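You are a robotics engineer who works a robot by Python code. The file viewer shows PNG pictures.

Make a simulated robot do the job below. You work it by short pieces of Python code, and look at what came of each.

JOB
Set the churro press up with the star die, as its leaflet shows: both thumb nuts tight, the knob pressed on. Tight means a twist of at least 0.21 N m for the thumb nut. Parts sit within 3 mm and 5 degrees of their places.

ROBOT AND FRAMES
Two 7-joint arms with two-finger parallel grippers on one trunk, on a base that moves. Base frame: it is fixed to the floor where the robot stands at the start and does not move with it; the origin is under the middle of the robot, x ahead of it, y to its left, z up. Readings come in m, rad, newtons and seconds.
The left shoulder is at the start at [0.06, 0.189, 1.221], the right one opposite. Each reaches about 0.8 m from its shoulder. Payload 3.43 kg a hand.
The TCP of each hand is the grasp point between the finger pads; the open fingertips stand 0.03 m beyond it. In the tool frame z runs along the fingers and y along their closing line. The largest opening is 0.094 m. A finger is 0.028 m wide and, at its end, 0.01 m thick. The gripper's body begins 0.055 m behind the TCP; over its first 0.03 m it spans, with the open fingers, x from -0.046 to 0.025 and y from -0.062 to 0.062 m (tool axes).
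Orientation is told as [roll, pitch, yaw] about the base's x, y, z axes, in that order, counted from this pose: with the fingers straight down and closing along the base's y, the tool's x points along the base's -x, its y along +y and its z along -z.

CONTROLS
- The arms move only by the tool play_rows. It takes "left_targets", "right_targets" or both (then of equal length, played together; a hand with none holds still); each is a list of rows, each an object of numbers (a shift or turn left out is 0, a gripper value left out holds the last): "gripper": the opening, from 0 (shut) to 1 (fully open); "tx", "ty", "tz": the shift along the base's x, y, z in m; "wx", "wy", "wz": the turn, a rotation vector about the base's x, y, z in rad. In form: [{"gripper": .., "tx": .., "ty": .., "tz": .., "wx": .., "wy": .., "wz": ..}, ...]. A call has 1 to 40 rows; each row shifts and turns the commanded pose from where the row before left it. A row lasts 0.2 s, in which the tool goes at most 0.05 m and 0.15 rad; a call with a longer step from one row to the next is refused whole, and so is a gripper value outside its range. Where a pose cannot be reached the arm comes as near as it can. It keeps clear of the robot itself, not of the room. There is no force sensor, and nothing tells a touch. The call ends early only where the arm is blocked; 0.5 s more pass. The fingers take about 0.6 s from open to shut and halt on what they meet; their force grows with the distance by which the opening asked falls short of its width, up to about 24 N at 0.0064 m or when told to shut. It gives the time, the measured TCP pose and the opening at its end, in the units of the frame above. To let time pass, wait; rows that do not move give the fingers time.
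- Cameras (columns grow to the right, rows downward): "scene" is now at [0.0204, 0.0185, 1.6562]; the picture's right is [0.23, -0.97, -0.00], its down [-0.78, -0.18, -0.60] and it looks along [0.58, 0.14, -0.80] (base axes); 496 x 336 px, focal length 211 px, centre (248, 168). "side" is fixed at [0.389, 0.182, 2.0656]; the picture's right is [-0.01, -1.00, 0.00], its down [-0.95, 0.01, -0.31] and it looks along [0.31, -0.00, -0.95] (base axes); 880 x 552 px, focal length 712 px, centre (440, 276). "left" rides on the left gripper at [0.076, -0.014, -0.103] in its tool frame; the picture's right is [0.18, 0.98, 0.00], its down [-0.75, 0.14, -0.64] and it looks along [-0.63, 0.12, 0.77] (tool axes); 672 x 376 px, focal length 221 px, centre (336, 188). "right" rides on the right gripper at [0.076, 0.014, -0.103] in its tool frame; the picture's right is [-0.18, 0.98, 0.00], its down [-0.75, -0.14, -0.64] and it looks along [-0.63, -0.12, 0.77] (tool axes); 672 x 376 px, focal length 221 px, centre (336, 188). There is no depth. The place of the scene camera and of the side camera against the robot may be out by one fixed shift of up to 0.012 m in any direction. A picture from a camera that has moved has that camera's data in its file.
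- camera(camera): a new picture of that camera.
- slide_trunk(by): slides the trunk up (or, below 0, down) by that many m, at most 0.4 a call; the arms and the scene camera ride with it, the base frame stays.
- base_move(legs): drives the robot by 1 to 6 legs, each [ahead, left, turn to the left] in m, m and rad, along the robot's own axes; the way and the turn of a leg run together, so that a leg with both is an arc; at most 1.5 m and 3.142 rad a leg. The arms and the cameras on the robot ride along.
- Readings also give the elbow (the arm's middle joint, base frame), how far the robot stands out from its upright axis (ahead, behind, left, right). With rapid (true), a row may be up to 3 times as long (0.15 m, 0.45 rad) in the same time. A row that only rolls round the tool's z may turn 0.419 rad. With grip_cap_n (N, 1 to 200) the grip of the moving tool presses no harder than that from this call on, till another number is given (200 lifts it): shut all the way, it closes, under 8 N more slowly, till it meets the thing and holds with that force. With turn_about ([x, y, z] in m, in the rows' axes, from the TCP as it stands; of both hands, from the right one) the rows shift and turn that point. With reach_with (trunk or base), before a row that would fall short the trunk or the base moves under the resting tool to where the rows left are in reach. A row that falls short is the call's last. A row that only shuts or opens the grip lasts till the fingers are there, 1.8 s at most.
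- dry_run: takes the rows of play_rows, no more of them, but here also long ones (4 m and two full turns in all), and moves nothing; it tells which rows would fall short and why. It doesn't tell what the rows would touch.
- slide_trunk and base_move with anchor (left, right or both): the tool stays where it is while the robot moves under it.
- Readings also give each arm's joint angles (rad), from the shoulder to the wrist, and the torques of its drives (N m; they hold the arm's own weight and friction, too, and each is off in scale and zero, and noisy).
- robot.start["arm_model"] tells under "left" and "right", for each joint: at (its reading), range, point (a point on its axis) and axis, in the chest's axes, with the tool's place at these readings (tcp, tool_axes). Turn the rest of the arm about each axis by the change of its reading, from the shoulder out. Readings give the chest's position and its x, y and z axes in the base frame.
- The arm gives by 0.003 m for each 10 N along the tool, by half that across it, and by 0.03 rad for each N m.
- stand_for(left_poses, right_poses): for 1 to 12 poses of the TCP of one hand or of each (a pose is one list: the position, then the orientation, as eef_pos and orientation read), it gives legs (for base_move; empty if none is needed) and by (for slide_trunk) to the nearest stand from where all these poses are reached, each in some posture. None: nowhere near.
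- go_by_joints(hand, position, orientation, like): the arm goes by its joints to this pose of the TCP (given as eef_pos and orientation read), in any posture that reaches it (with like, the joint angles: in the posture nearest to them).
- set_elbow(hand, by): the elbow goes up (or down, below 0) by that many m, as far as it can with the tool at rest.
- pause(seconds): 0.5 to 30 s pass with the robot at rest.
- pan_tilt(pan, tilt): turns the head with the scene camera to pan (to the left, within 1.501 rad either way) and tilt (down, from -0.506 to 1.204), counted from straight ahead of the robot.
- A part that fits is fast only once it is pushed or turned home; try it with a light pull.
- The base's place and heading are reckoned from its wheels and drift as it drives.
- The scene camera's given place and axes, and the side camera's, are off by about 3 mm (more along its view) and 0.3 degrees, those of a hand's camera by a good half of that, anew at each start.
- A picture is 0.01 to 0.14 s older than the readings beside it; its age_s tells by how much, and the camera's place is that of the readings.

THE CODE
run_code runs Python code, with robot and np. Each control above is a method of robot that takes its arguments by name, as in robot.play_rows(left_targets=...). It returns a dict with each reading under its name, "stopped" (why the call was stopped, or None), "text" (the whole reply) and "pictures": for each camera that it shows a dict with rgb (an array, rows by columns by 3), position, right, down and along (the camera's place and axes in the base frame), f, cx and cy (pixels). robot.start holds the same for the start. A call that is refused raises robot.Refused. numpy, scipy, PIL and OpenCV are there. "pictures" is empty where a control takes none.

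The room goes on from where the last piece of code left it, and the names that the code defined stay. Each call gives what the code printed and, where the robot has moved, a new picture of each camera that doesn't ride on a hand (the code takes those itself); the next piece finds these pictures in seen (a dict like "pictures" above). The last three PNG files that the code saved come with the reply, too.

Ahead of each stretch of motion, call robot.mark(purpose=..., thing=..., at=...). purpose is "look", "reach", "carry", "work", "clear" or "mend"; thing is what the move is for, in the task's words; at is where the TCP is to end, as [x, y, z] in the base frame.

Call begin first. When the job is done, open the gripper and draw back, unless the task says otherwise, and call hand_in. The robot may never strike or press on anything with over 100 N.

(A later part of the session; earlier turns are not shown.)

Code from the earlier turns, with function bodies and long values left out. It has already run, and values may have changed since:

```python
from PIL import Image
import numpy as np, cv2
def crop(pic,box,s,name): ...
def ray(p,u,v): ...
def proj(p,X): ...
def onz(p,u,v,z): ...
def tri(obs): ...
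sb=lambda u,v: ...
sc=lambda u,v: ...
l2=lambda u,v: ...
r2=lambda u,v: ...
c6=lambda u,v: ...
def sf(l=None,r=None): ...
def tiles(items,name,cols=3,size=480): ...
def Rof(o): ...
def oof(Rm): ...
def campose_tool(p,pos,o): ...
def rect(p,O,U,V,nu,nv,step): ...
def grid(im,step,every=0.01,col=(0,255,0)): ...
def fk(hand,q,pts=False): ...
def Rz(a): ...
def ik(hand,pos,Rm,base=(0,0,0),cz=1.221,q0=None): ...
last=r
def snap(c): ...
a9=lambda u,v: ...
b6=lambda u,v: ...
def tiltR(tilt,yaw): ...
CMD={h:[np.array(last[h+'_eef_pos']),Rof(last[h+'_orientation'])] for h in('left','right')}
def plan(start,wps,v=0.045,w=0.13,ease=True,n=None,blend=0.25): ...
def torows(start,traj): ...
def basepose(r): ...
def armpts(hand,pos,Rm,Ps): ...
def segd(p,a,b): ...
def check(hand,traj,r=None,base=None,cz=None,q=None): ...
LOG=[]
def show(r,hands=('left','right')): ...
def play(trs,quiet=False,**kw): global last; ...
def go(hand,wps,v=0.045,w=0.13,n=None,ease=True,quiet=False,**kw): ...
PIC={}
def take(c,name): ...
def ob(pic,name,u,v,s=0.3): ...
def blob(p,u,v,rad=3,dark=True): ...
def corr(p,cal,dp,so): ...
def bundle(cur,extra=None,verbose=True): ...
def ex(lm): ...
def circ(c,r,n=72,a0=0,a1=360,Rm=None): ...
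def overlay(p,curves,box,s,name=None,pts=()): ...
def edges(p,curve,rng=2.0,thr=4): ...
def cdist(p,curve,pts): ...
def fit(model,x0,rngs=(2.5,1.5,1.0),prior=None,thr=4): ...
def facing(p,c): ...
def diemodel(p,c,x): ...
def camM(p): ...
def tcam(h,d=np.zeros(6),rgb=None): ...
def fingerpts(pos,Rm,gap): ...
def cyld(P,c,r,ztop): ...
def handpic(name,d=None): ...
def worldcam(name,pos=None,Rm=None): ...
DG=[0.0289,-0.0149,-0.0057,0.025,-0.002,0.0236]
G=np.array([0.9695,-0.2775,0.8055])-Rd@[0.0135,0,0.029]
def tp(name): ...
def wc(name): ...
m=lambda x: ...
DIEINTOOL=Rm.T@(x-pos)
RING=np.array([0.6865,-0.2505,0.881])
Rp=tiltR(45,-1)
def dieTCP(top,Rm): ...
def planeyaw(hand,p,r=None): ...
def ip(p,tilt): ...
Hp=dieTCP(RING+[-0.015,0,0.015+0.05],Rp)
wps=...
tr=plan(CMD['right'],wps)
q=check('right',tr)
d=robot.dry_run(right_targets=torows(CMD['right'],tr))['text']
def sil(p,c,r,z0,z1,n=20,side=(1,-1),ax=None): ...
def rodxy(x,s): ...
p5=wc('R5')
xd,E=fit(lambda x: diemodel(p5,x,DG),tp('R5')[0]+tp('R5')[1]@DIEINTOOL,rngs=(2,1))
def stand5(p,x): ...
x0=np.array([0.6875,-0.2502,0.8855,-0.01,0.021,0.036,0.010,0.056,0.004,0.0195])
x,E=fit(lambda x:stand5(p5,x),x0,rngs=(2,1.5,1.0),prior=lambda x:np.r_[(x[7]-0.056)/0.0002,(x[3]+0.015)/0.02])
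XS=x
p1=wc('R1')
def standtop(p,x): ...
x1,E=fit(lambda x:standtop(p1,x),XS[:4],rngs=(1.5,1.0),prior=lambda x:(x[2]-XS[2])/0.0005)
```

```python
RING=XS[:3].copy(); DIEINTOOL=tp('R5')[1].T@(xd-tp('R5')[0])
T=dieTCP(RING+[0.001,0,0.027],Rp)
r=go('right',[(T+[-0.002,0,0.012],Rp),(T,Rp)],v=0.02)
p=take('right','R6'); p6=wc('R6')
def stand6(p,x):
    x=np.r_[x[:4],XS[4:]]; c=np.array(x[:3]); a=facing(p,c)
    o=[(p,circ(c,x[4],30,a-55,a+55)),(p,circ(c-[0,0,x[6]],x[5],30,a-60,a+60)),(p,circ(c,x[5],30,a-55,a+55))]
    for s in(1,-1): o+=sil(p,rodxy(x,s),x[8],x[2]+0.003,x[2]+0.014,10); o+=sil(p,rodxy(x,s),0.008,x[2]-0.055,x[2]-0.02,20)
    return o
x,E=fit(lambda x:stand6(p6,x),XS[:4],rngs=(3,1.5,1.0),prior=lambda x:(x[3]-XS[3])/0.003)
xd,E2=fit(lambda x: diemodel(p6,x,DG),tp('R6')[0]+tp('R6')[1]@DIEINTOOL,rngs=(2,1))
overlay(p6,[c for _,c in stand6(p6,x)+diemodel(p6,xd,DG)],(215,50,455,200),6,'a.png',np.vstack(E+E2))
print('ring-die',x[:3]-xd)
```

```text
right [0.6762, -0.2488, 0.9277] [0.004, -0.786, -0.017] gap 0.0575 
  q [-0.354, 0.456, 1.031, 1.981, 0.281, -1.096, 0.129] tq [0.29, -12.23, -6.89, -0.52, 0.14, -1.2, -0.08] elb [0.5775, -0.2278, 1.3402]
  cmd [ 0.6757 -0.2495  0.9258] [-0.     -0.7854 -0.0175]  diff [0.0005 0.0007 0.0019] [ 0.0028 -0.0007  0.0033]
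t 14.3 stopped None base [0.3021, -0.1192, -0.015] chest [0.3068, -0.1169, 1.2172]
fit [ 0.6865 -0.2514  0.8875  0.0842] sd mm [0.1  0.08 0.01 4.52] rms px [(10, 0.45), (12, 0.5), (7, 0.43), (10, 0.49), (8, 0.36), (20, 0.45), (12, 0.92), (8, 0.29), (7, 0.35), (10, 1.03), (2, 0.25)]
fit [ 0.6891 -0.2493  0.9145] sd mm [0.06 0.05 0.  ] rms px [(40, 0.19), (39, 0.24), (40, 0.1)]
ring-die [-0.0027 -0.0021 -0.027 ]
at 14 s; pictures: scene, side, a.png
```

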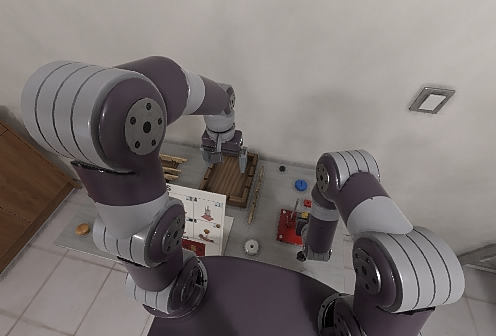

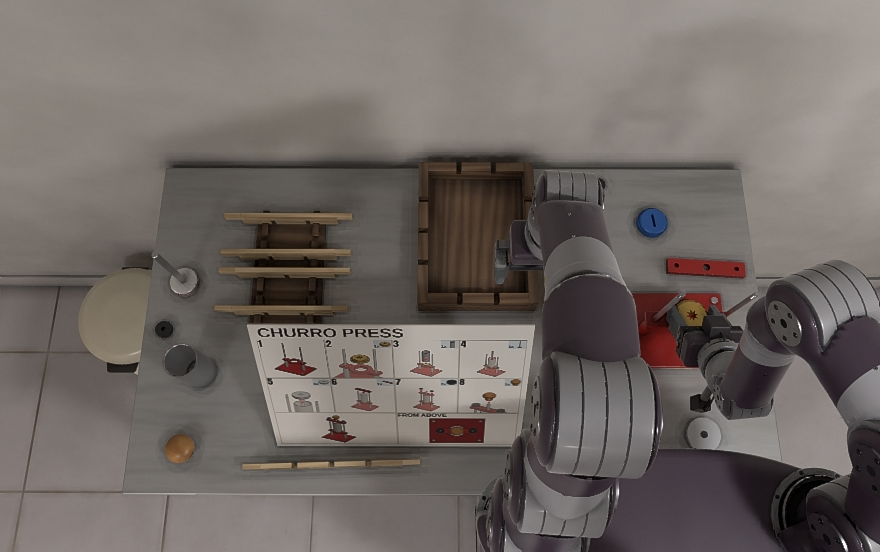

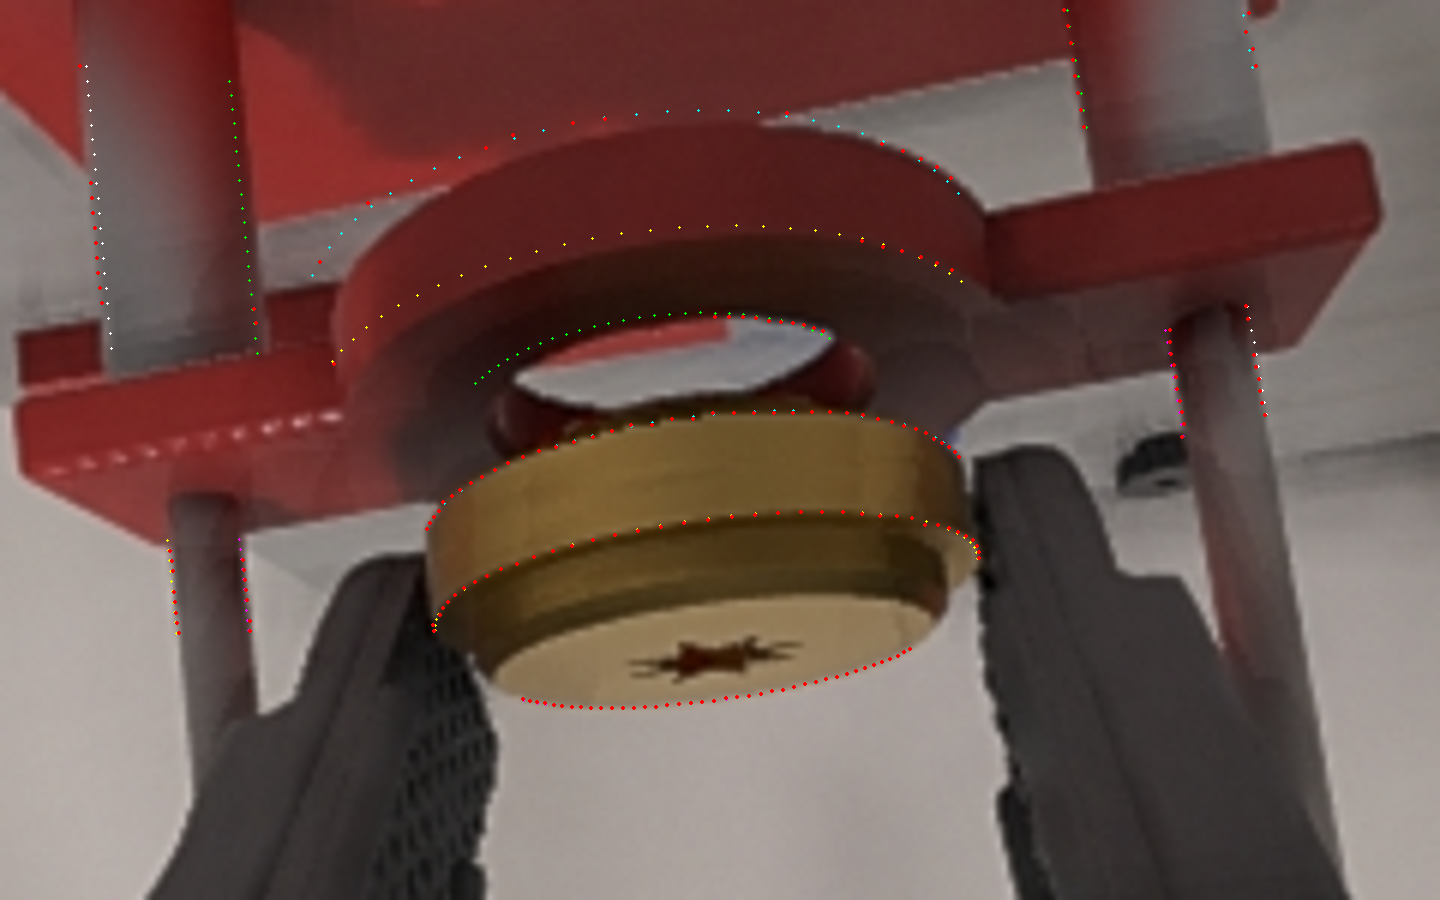

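```python
def stand6(p,x):
    rp=x[4]; x=np.r_[x[:4],XS[4:]]; c=np.array(x[:3]); a=facing(p,c)
    o=[(p,circ(c,x[4],30,a-55,a+55)),(p,circ(c-[0,0,x[6]],x[5],30,a-55,a+55)),(p,circ(c,x[5],30,a-55,a+55))]
    for s in(1,-1): o+=sil(p,rodxy(x,s),x[8],x[2]+0.003,x[2]+0.014,10); o+=sil(p,rodxy(x,s),rp,x[2]-0.055,x[2]-0.02,20)
    return o
for dz in(0.002,0.0035):
  x,E=fit(lambda x:stand6(p6,x),np.r_[XS[:4]+[0,0,dz,0],0.009],rngs=(2.5,1.5,1.0),prior=lambda x:(x[3]-XS[3])/0.003)
overlay(p6,[c for _,c in stand6(p6,x)+diemodel(p6,xd,DG)],(215,50,455,200),6,'a.png',np.vstack(E+E2))
print('ring-die',x[:3]-xd)
```

```text
fit [ 0.689  -0.2493  0.8873 -0.0153  0.0089] sd mm [0.06 0.04 0.05 1.99 0.03] rms px [(30, 0.27), (30, 0.23), (30, 0.16), (10, 0.3), (10, 0.35), (20, 0.1), (18, 0.37), (10, 0.13), (10, 0.13), (20, 0.26), (19, 0.26)]
fit [ 0.689  -0.2493  0.8873 -0.0153  0.0089] sd mm [0.06 0.04 0.05 1.98 0.03] rms px [(30, 0.27), (30, 0.23), (30, 0.16), (10, 0.3), (10, 0.35), (20, 0.1), (18, 0.37), (10, 0.13), (10, 0.13), (20, 0.26), (19, 0.26)]
ring-die [-0.0001  0.     -0.0272]
at 14 s; pictures: a.png
```

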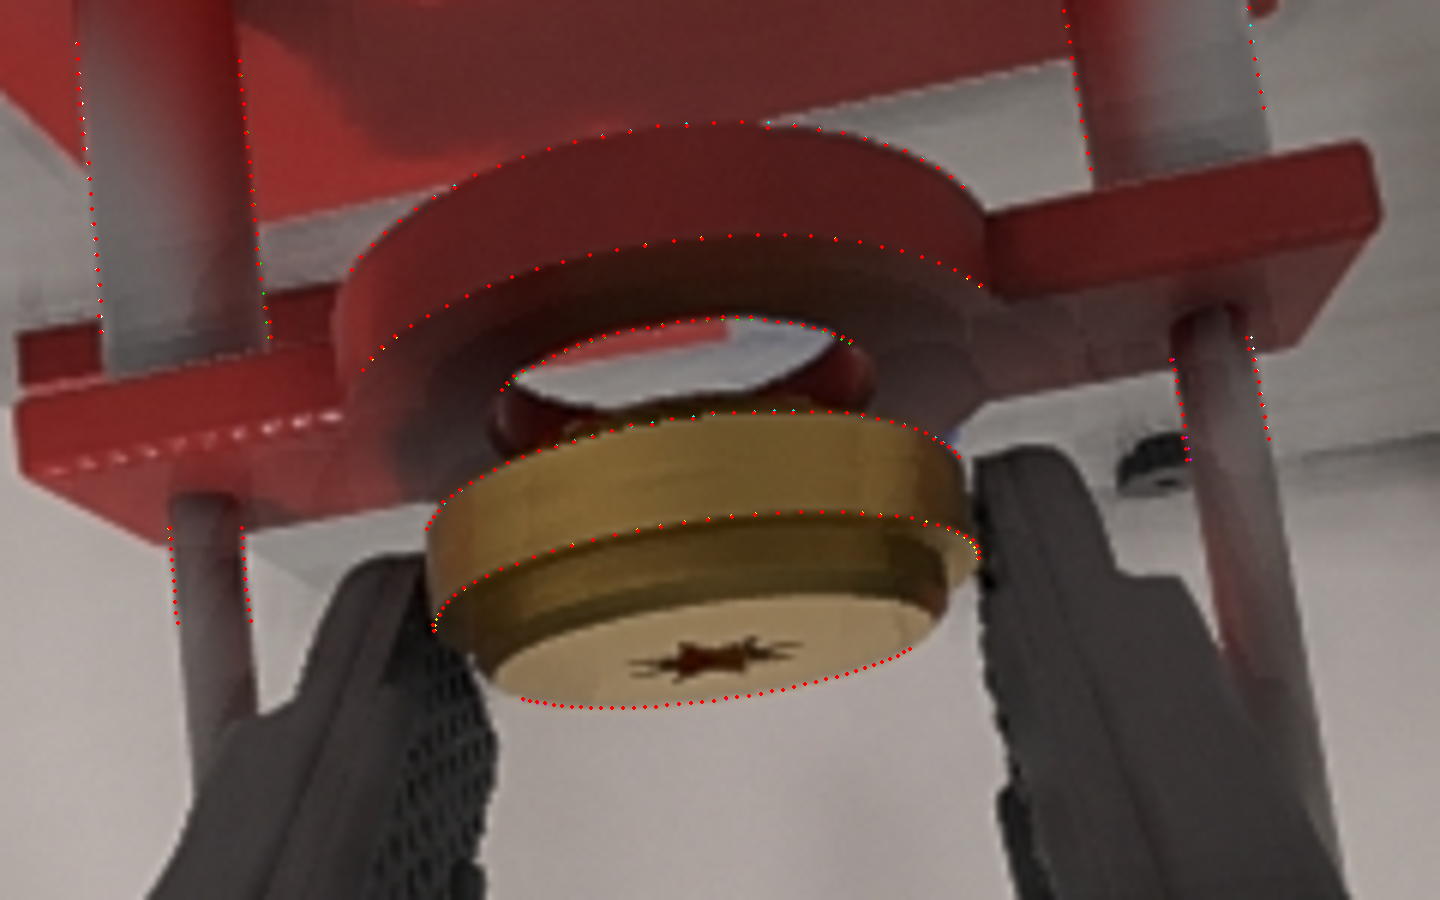

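```python
T=CMD['right'][0]+[0,0,-0.0105]
r=go('right',[(T,Rp)],n=3)
p=take('right','R7'); p7=wc('R7')
x,E=fit(lambda x:stand6(p7,x)[1:3]+stand6(p7,x)[5:7]+stand6(p7,x)[9:],np.r_[0.688,-0.2497,0.8865,-0.015,0.0089],rngs=(3,1.5,1.0),prior=lambda x:np.r_[(x[3]-XS[3])/0.003,(x[4]-0.0089)/0.00005])
xd,E2=fit(lambda x: diemodel(p7,x,DG),tp('R7')[0]+tp('R7')[1]@DIEINTOOL,rngs=(2,1))
overlay(p7,[c for _,c in stand6(p7,x)+diemodel(p7,xd,DG)],(215,50,455,200),6,'a.png',np.vstack(E+E2))
print('ring-die',x[:3]-xd)
if abs((x[:3]-xd)[2])<0.0185:
    robot.mark(purpose='clear',thing='star die',at=[0.62,-0.25,1.1])
    r=play({'right':[(T,Rp,0.73)]})
    p=take('right','R8'); crop(p,(215,50,455,200),6,'b.png')
```

```text
right [0.676, -0.2483, 0.9159] [-0.001, -0.792, -0.02] gap 0.0575 
  q [-0.363, 0.497, 1.047, 1.939, 0.29, -1.117, 0.134] tq [-0.97, -9.29, -4.97, 0.24, -0.49, -0.14, 0.0] elb [0.5854, -0.2257, 1.3272]
  cmd [ 0.6757 -0.2495  0.9153] [-0.     -0.7854 -0.0175]  diff [0.0003 0.0012 0.0006] [-0.0008 -0.0066 -0.0033]
t 15.4 stopped None base [0.3021, -0.1192, -0.015] chest [0.3064, -0.1174, 1.2174]
fit [ 0.6887 -0.249   0.8861 -0.0165  0.0089] sd mm [0.06 0.04 0.03 2.12 0.02] rms px [(29, 0.19), (30, 0.1), (20, 0.09), (19, 0.26), (20, 0.3), (20, 0.24)]
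fit [ 0.6882 -0.2488  0.903 ] sd mm [0.16 0.05 0.06] rms px [(40, 0.11), (38, 0.19), (40, 0.07)]
ring-die [ 0.0005 -0.0002 -0.0169]
right [0.674, -0.2478, 0.9164] [-0.003, -0.786, -0.018] gap 0.0682 
  q [-0.365, 0.494, 1.044, 1.944, 0.291, -1.108, 0.134] tq [0.16, -10.45, -5.26, -0.11, -0.15, -0.43, -0.1] elb [0.581, -0.2251, 1.3288]
  cmd [ 0.6757 -0.2495  0.9153] [-0.     -0.7854 -0.0175]  diff [-0.0017  0.0017  0.0011] [-0.0021 -0.0006 -0.0027]
t 15.9 stopped None base [0.302, -0.1192, -0.015] chest [0.3061, -0.1166, 1.2173]
at 16 s; pictures: scene, side, a.png, b.png
```

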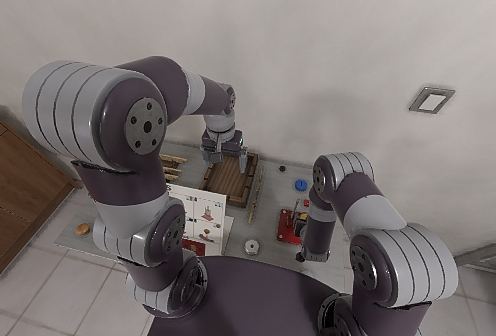

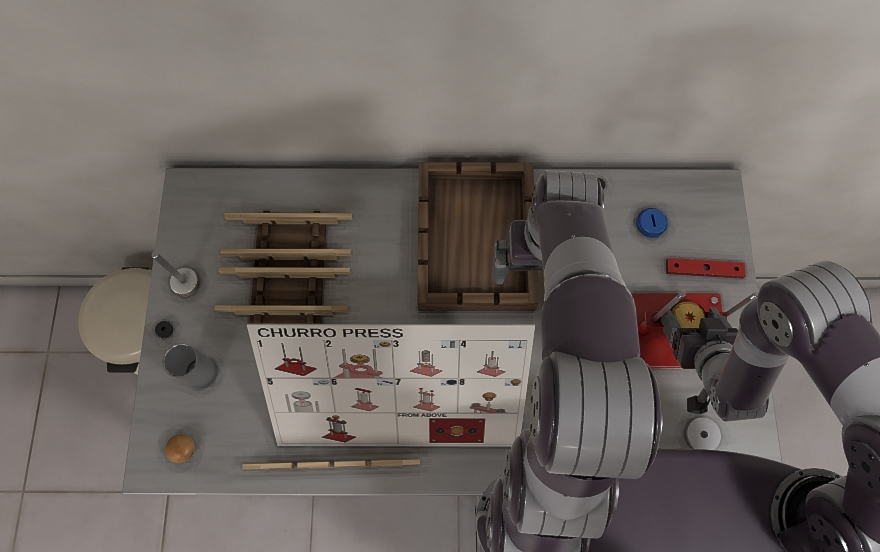

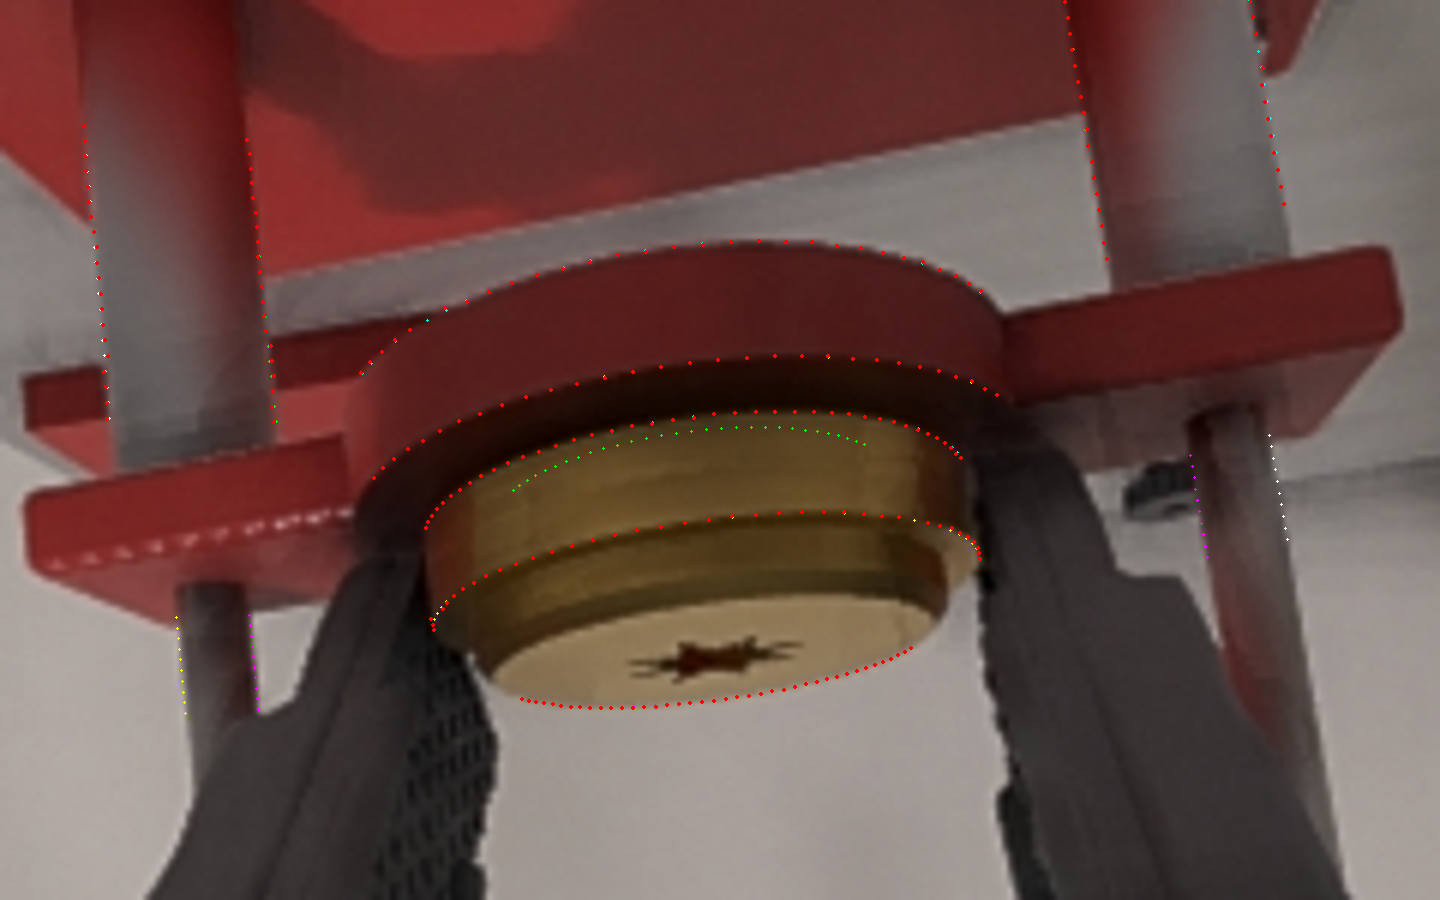

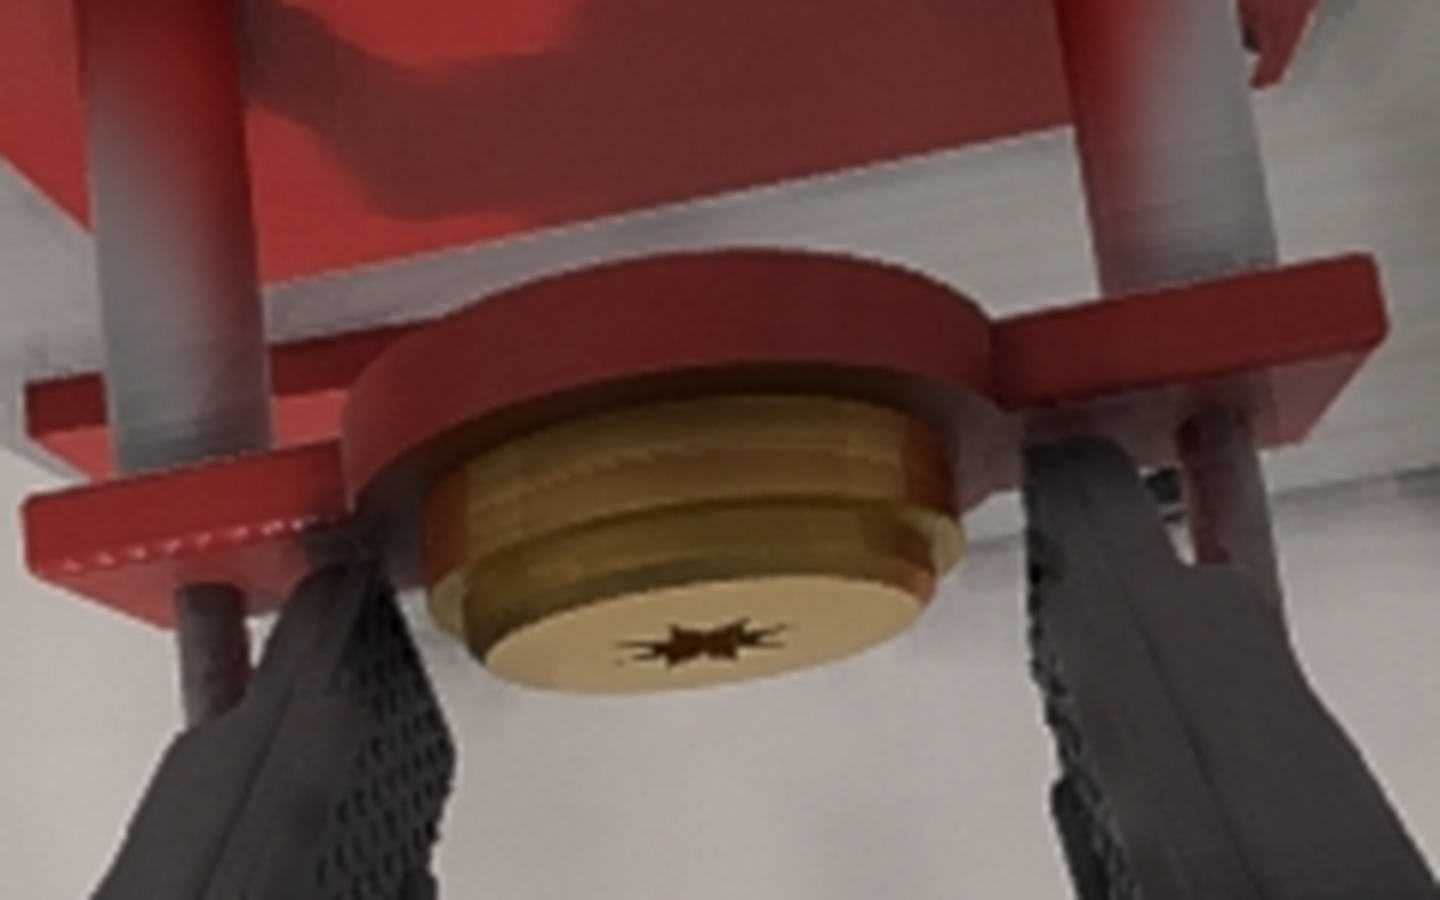

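```python
p8=wc('R8')
x,E=fit(lambda x:stand6(p8,x)[1:3]+stand6(p8,x)[5:7]+stand6(p8,x)[9:],np.r_[0.688,-0.2487,0.8865,-0.015,0.0089],rngs=(3,1.5,1.0),prior=lambda x:np.r_[(x[3]-XS[3])/0.003,(x[4]-0.0089)/0.00005])
xd,E2=fit(lambda x: diemodel(p8,x,DG),x[:3]+[0,0,0.015],rngs=(2,1)); print('seated ring-die',x[:3]-xd)
T=CMD['right'][0]
wps=[(T+[-0.022,0,0.04],Rp),((0.648,-0.25,1.03),tiltR(28,11)),((0.645,-0.25,1.11),tiltR(0,11.5),0.85)]
tr=plan(CMD['right'],wps); q=check('right',tr)
d=robot.dry_run(right_targets=torows(CMD['right'],tr))['text']; print(d)
def resync(r):
    global last; last=r; LOG.append(r)
    for h in CMD: CMD[h]=[np.array(r[h+'_eef_pos']),Rof(r[h+'_orientation'])]
if d.startswith('every row') and abs(q[4])<1:
    r=play({'right':tr})
    p=take('right','R9'); crop(p,(150,0,520,260),3.5,'a.png')
```

```text
fit [ 0.6878 -0.2495  0.8865 -0.017   0.0089] sd mm [0.08 0.05 0.05 2.34 0.02] rms px [(28, 0.16), (30, 0.19), (20, 0.09), (19, 0.28), (20, 0.29), (19, 0.27)]
fit [ 0.688  -0.2493  0.9011] sd mm [0.06 0.06 0.01] rms px [(40, 0.16), (37, 0.26), (40, 0.11)]
seated ring-die [-0.0003 -0.0002 -0.0146]
[ 0.664 -0.25   0.937] [-0.38  0.41  1.04  2.03  0.3  -1.11  0.14] err 0.000 0.00 rod 0.027 body elb [ 0.57 -0.23  1.35] minz 0.926
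[ 0.653 -0.25   0.969] [-0.36  0.28  0.95  2.19  0.26 -1.    0.1 ] err 0.000 0.00 rod 0.032 body elb [ 0.55 -0.24  1.39] minz 0.966
[ 0.651 -0.25   0.995] [-0.28  0.17  0.81  2.3   0.16 -0.76  0.02] err 0.000 0.00 rod 0.034 body elb [ 0.53 -0.26  1.43] minz 1.006
[ 0.649 -0.25   1.02 ] [-0.23  0.08  0.68  2.35  0.05 -0.49 -0.01] err 0.000 0.00 rod 0.048 body elb [ 0.51 -0.28  1.47] minz 1.045
[ 0.648 -0.25   1.044] [-0.21  0.03  0.55  2.36  0.01 -0.2  -0.  ] err 0.000 0.00 rod 0.065 body elb [ 0.48 -0.28  1.49] minz 1.083
[ 0.647 -0.25   1.065] [-0.21  0.02  0.44  2.31 -0.01  0.09  0.  ] err 0.000 0.00 rod 0.083 body elb [ 0.47 -0.29  1.5 ] minz 1.111
[ 0.646 -0.25   1.086] [-0.21  0.04  0.36  2.25 -0.    0.35 -0.  ] err 0.000 0.00 rod 0.101 body elb [ 0.46 -0.29  1.51] minz 1.137
[ 0.645 -0.25   1.103] [-0.21  0.06  0.3   2.18  0.    0.55 -0.  ] err 0.000 0.00 rod 0.115 body elb [ 0.46 -0.29  1.51] minz 1.157
[ 0.645 -0.25   1.11 ] [-0.21  0.08  0.28  2.15  0.    0.63 -0.  ] err 0.000 0.00 rod 0.121 body elb [ 0.46 -0.29  1.51] minz 1.165
every row is in reach
right [0.6445, -0.2485, 1.1113] [-0.002, -0.002, 0.204] gap 0.0797 
  q [-0.216, 0.093, 0.244, 2.178, -0.003, 0.623, 0.005] tq [0.16, -9.27, -7.63, -4.09, 0.06, -0.11, -0.08] elb [0.4604, -0.2853, 1.5145]
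  cmd [ 0.645 -0.25   1.11 ] [0.     0.     0.2007]  diff [-0.0005  0.0015  0.0013] [-0.0016 -0.0024  0.0033]
t 19.1 stopped None base [0.3021, -0.1192, -0.015] chest [0.3063, -0.117, 1.2178]
at 19 s; pictures: scene, side, a.png
```

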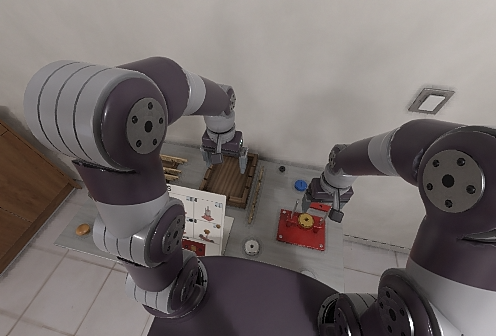

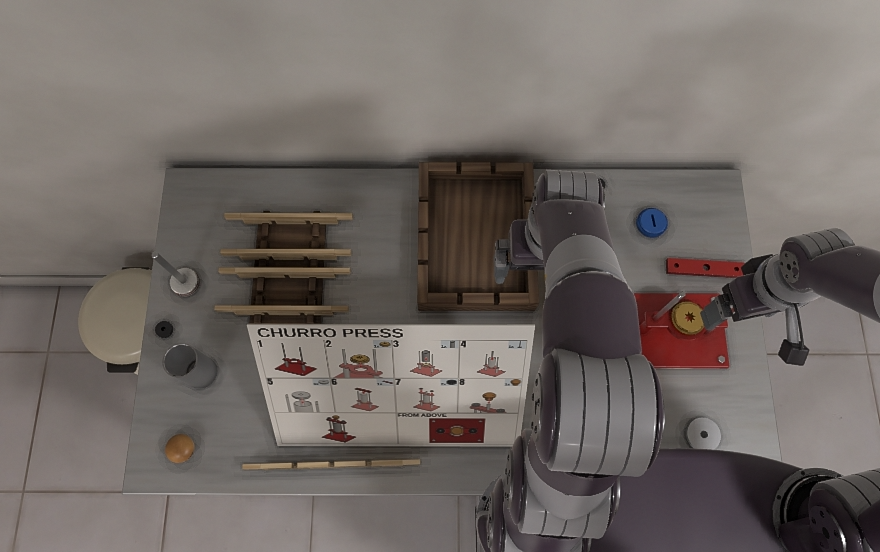

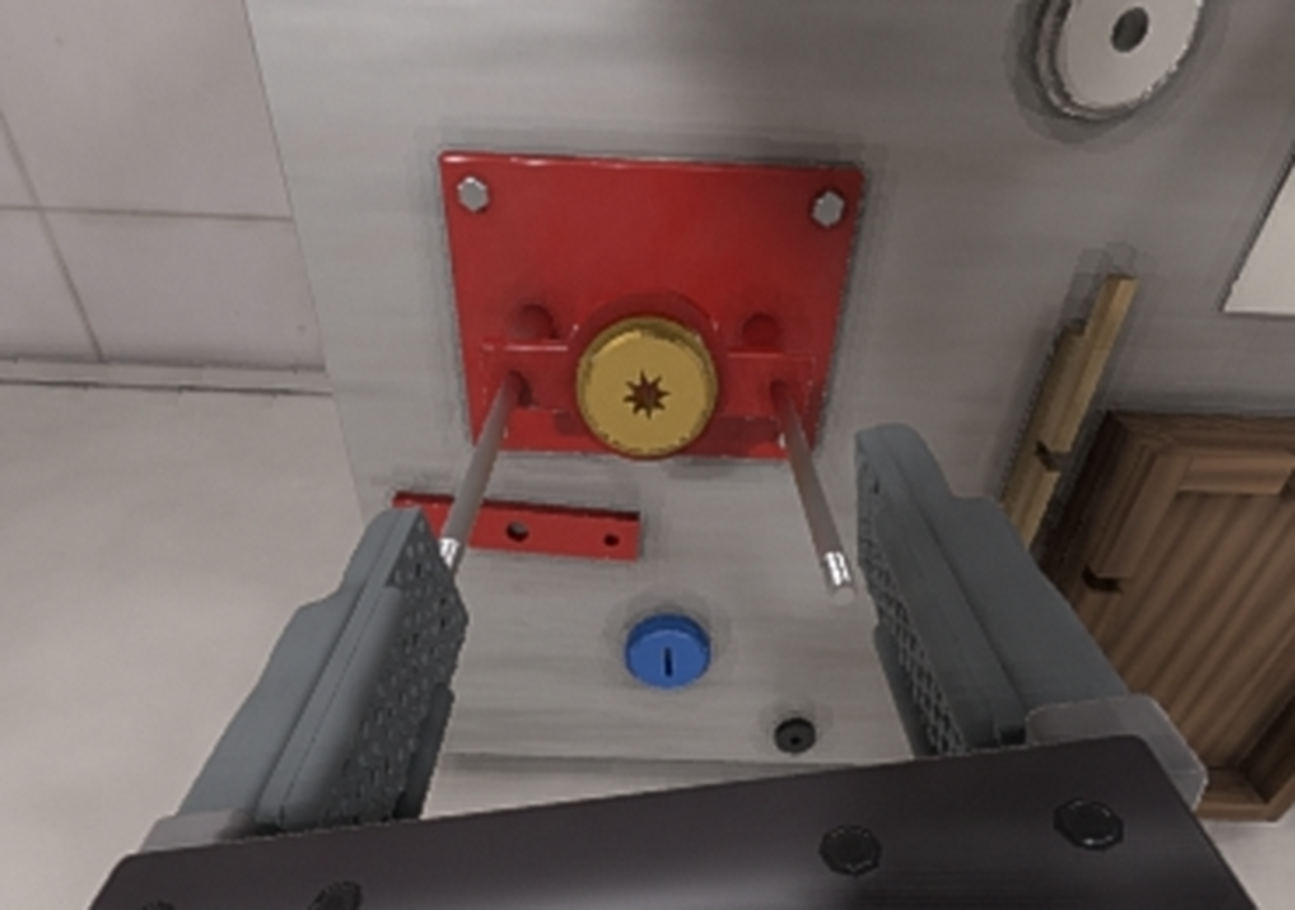

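```python
robot.mark(purpose='reach',thing='plunger and barrel',at=[0.792,0.646,0.96])
r=robot.slide_trunk(by=0.13); print(r['stopped'],r['right_eef_pos'],r['left_eef_pos'],r['trunk travel left (down, up)'])
r=robot.base_move(legs=[[-0.008,0.55,0]]); resync(r); STAND=2; show(r)
p=take('left','L10'); crop(p,(0,0,672,376),2,'a.png')
p=take('right','R10'); crop(p,(0,0,672,376),2,'b.png')
```

```text
None [0.6455, -0.2484, 1.241] [0.6855, 0.0454, 1.3138] [-0.92, 0.07]
left [0.6813, 0.6047, 1.3151] [0.0, 0.002, -0.011] gap 0.094 
  q [-0.072, 0.237, -0.164, 2.152, 0.0, 0.918, 0.072] tq [0.15, -5.88, -5.15, -3.82, 0.13, 0.12, 0.05] elb [0.4472, 0.6254, 1.6604]
  cmd [0.6813 0.6047 1.3151] [-0.     0.002 -0.011]  diff [0. 0. 0.] [0. 0. 0.]
right [0.6406, 0.3115, 1.2414] [-0.004, -0.002, 0.206] gap 0.0797 
  q [-0.216, 0.155, 0.127, 2.244, -0.003, 0.611, 0.005] tq [0.28, -9.12, -6.7, -3.78, 0.03, -0.03, -0.05] elb [0.461, 0.2705, 1.6485]
  cmd [0.6406 0.3115 1.2414] [-0.004 -0.002  0.206]  diff [0. 0. 0.] [0. 0. 0.]
t 25.0 stopped None base [0.3014, 0.4436, -0.013] chest [0.3016, 0.4433, 1.349]
at 25 s; pictures: scene, side, a.png, b.png
```

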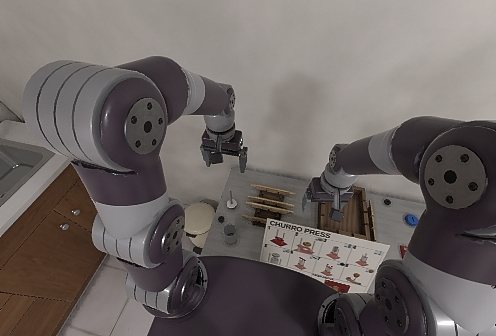

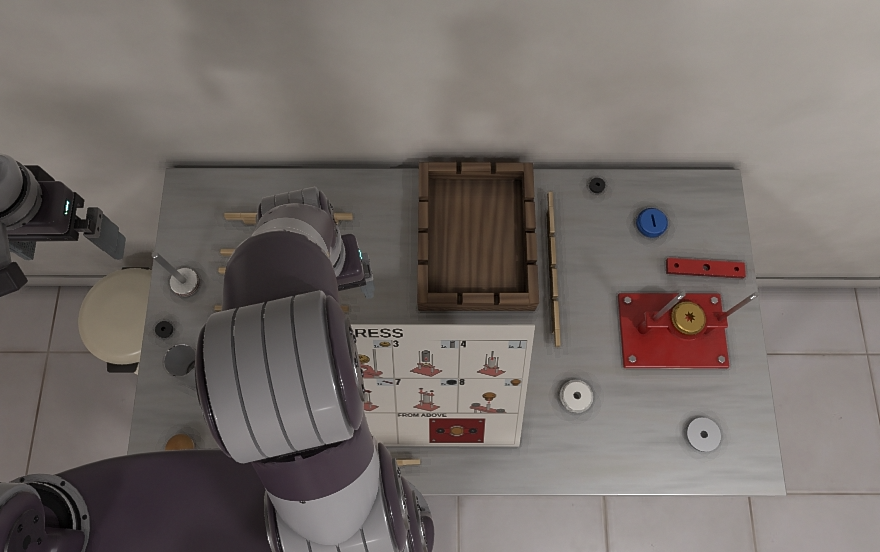

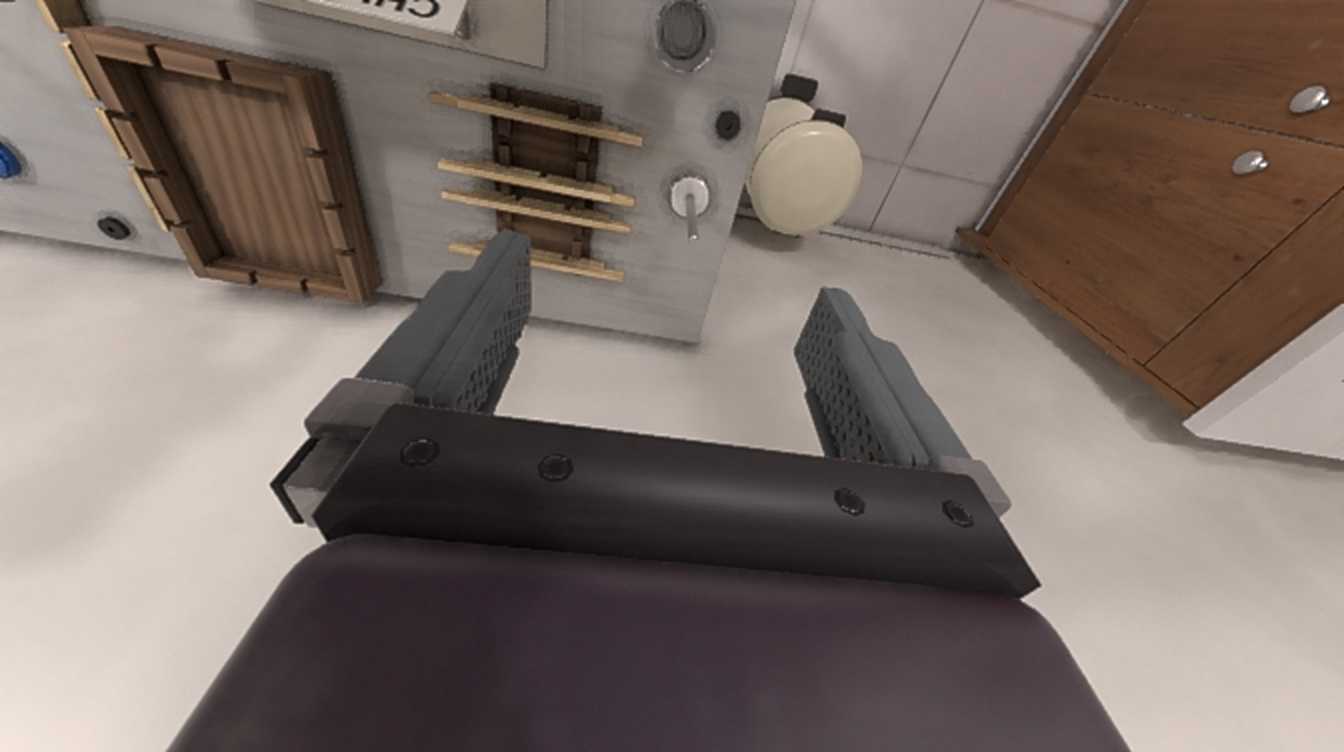

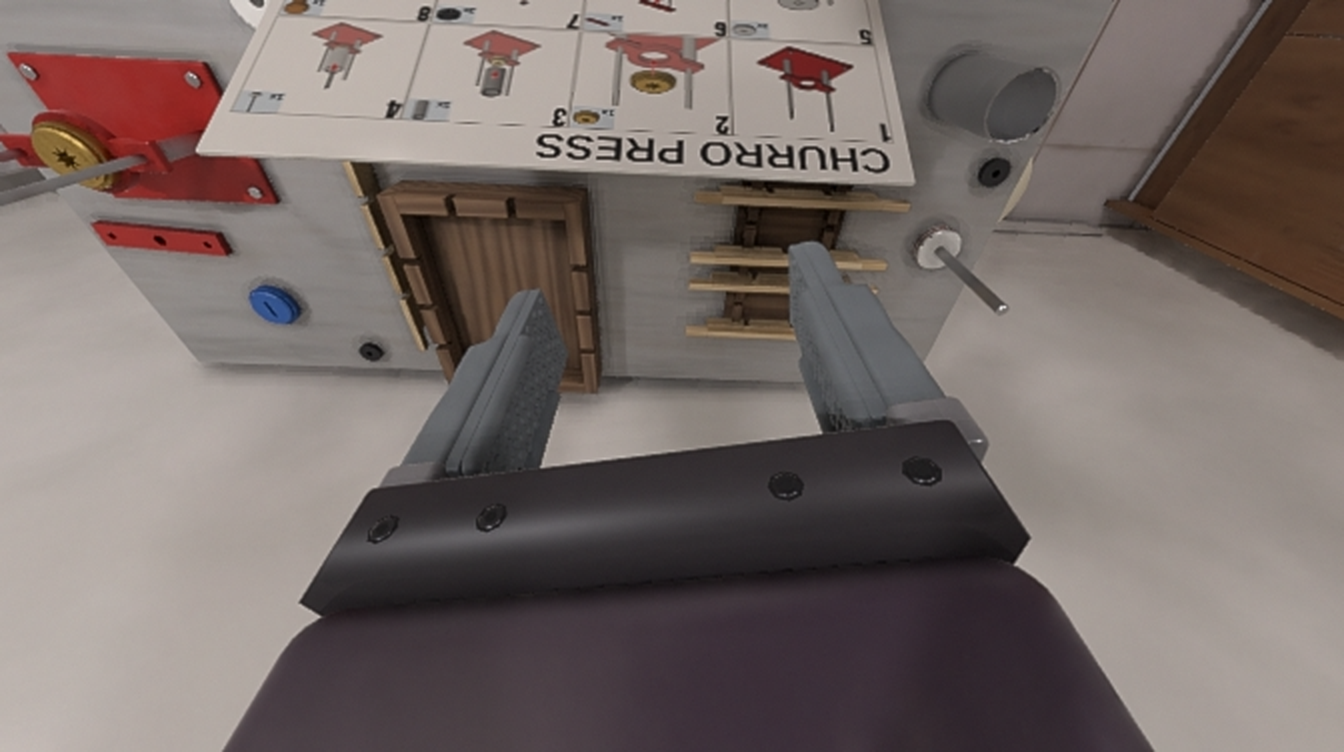

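```python
R10,L10=PIC['R10'],PIC['L10']
Image.fromarray(R10['rgb'][0:75,105:455][::-1,::-1]).resize((1400,300),Image.BICUBIC).save('a.png')
tiles([(R10,(498,48),40),(R10,(482,136),30),(R10,(497,86),15),(L10,(342,20),20),(L10,(345,104),20),(L10,(364,62),15)],'b.png')
```

```text
at 25 s; pictures: a.png, b.png
```

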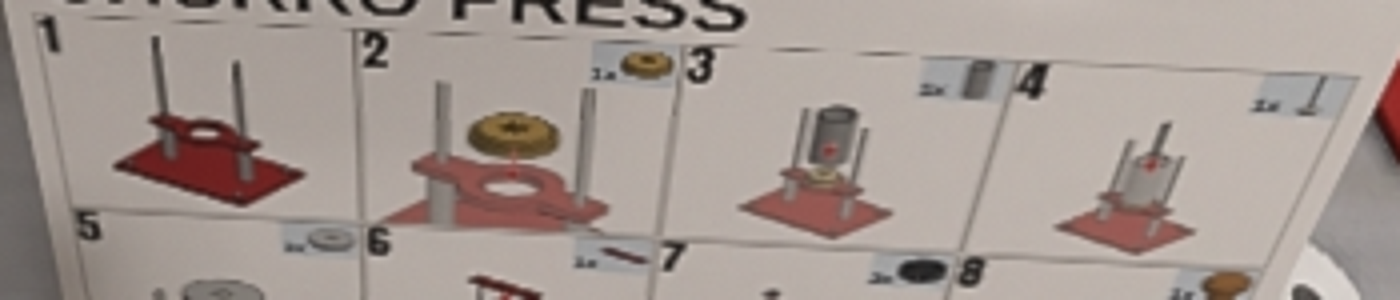

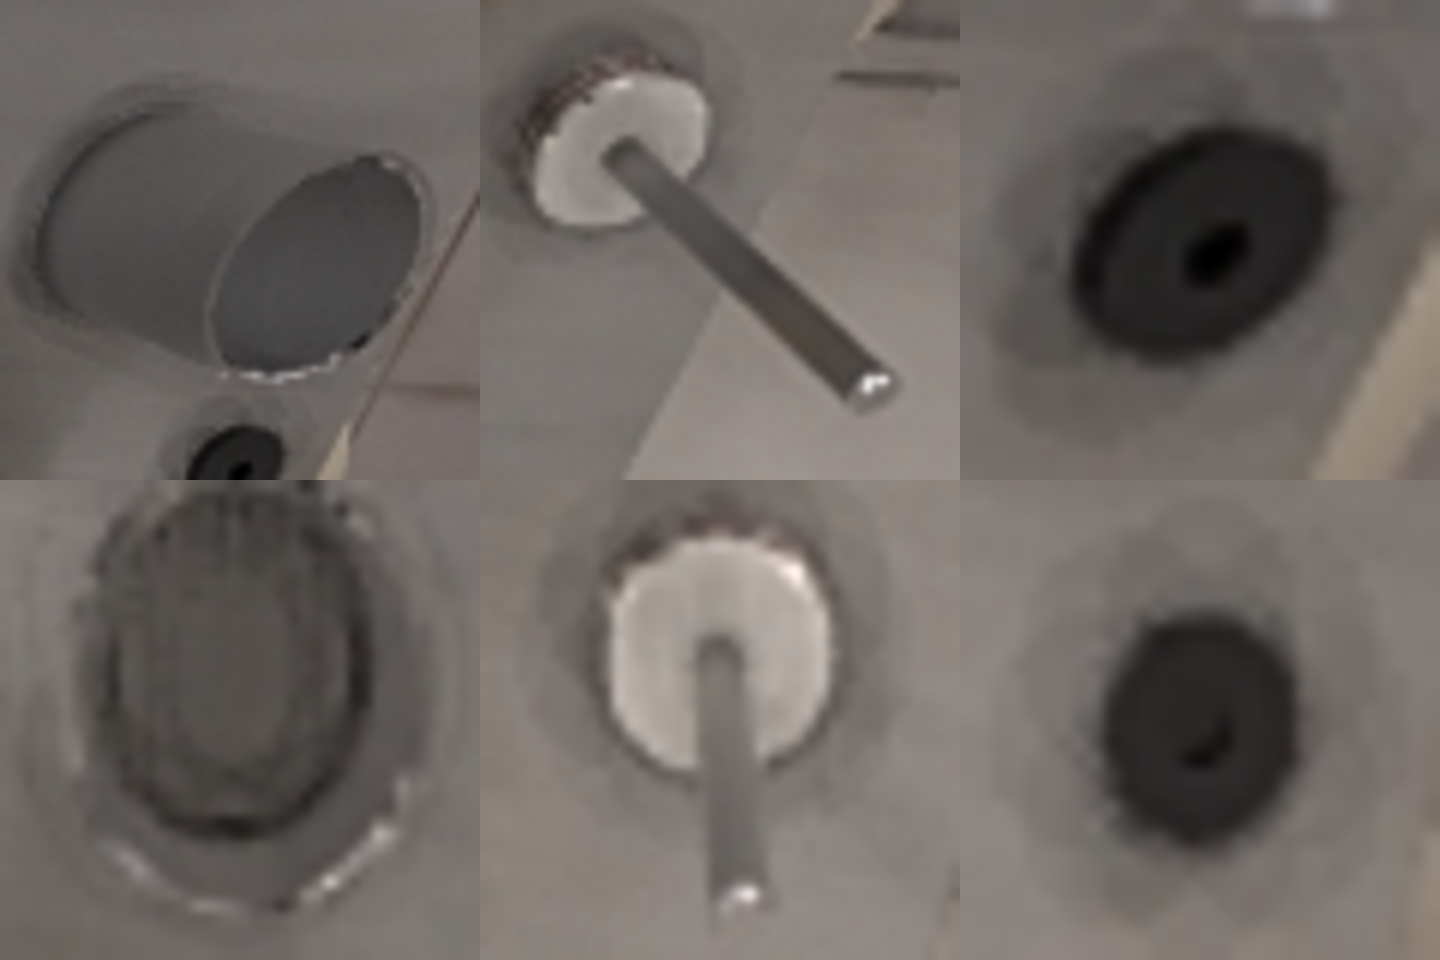

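```python
a,b=wc('R10'),wc('L10')
for n,(u1,u2) in dict(plT=((501.6,155),(346.8,119.7)),plB=((469.9,125.1),(345,98.8)),barrelT=((510.7,52.5),(343.4,17.9)),nutL=((482+256/16,71+254/16),(349+243/16,47+255/16))).items():
    print(n,*tri([(a,*u1),(b,*u2)]),tri([(R10,*u1),(L10,*u2)])[0])
PL=tri([(a,501.6,155),(b,346.8,119.7)])[0]
Rl=tiltR(0,0)
robot.mark(purpose='reach',thing='plunger',at=[PL[0],PL[1],0.955])
r=go('left',[((PL[0]-0.005,PL[1],1.10),Rl,0.45),((PL[0],PL[1],1.012),Rl,0.45)])
p=take('left','L11'); crop(p,(0,0,672,376),2,'a.png')
tiles([(L10,(260,138),24),(L10,(408,162),24),(p,(305,142),30),(p,(365,152),30)],'b.png',2,720)
```

```text
plT [0.7907 0.6477 0.9584] [[-0.0, 0.0], [0.0, -0.0]] [0.7926 0.6489 0.9545]
plB [0.7916 0.6487 0.8169] [[-0.2, 0.3], [0.1, -0.3]] [0.7937 0.6501 0.8117]
barrelT [0.6226 0.6085 0.904 ] [[-0.3, 0.5], [0.1, -0.5]] [0.6227 0.6094 0.9006]
nutL [0.7021 0.6781 0.8112] [[-0.2, 0.4], [0.1, -0.4]] [0.7031 0.6796 0.8069]
left [0.7873, 0.6447, 1.0135] [0.0, 0.004, -0.003] gap 0.0424 
  q [0.045, 1.054, 0.084, 1.644, 0.0, 0.36, -0.037] tq [0.2, -10.68, -6.75, -2.06, 0.08, 0.14, 0.06] elb [0.6592, 0.642, 1.4628]
  cmd [0.7907 0.6477 1.012 ] [0. 0. 0.]  diff [-0.0034 -0.003   0.0015] [ 0.     0.004 -0.003]
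t 27.8 stopped None base [0.3013, 0.4435, -0.013] chest [0.3025, 0.4418, 1.3477]
at 28 s; pictures: scene, side, a.png, b.png
```

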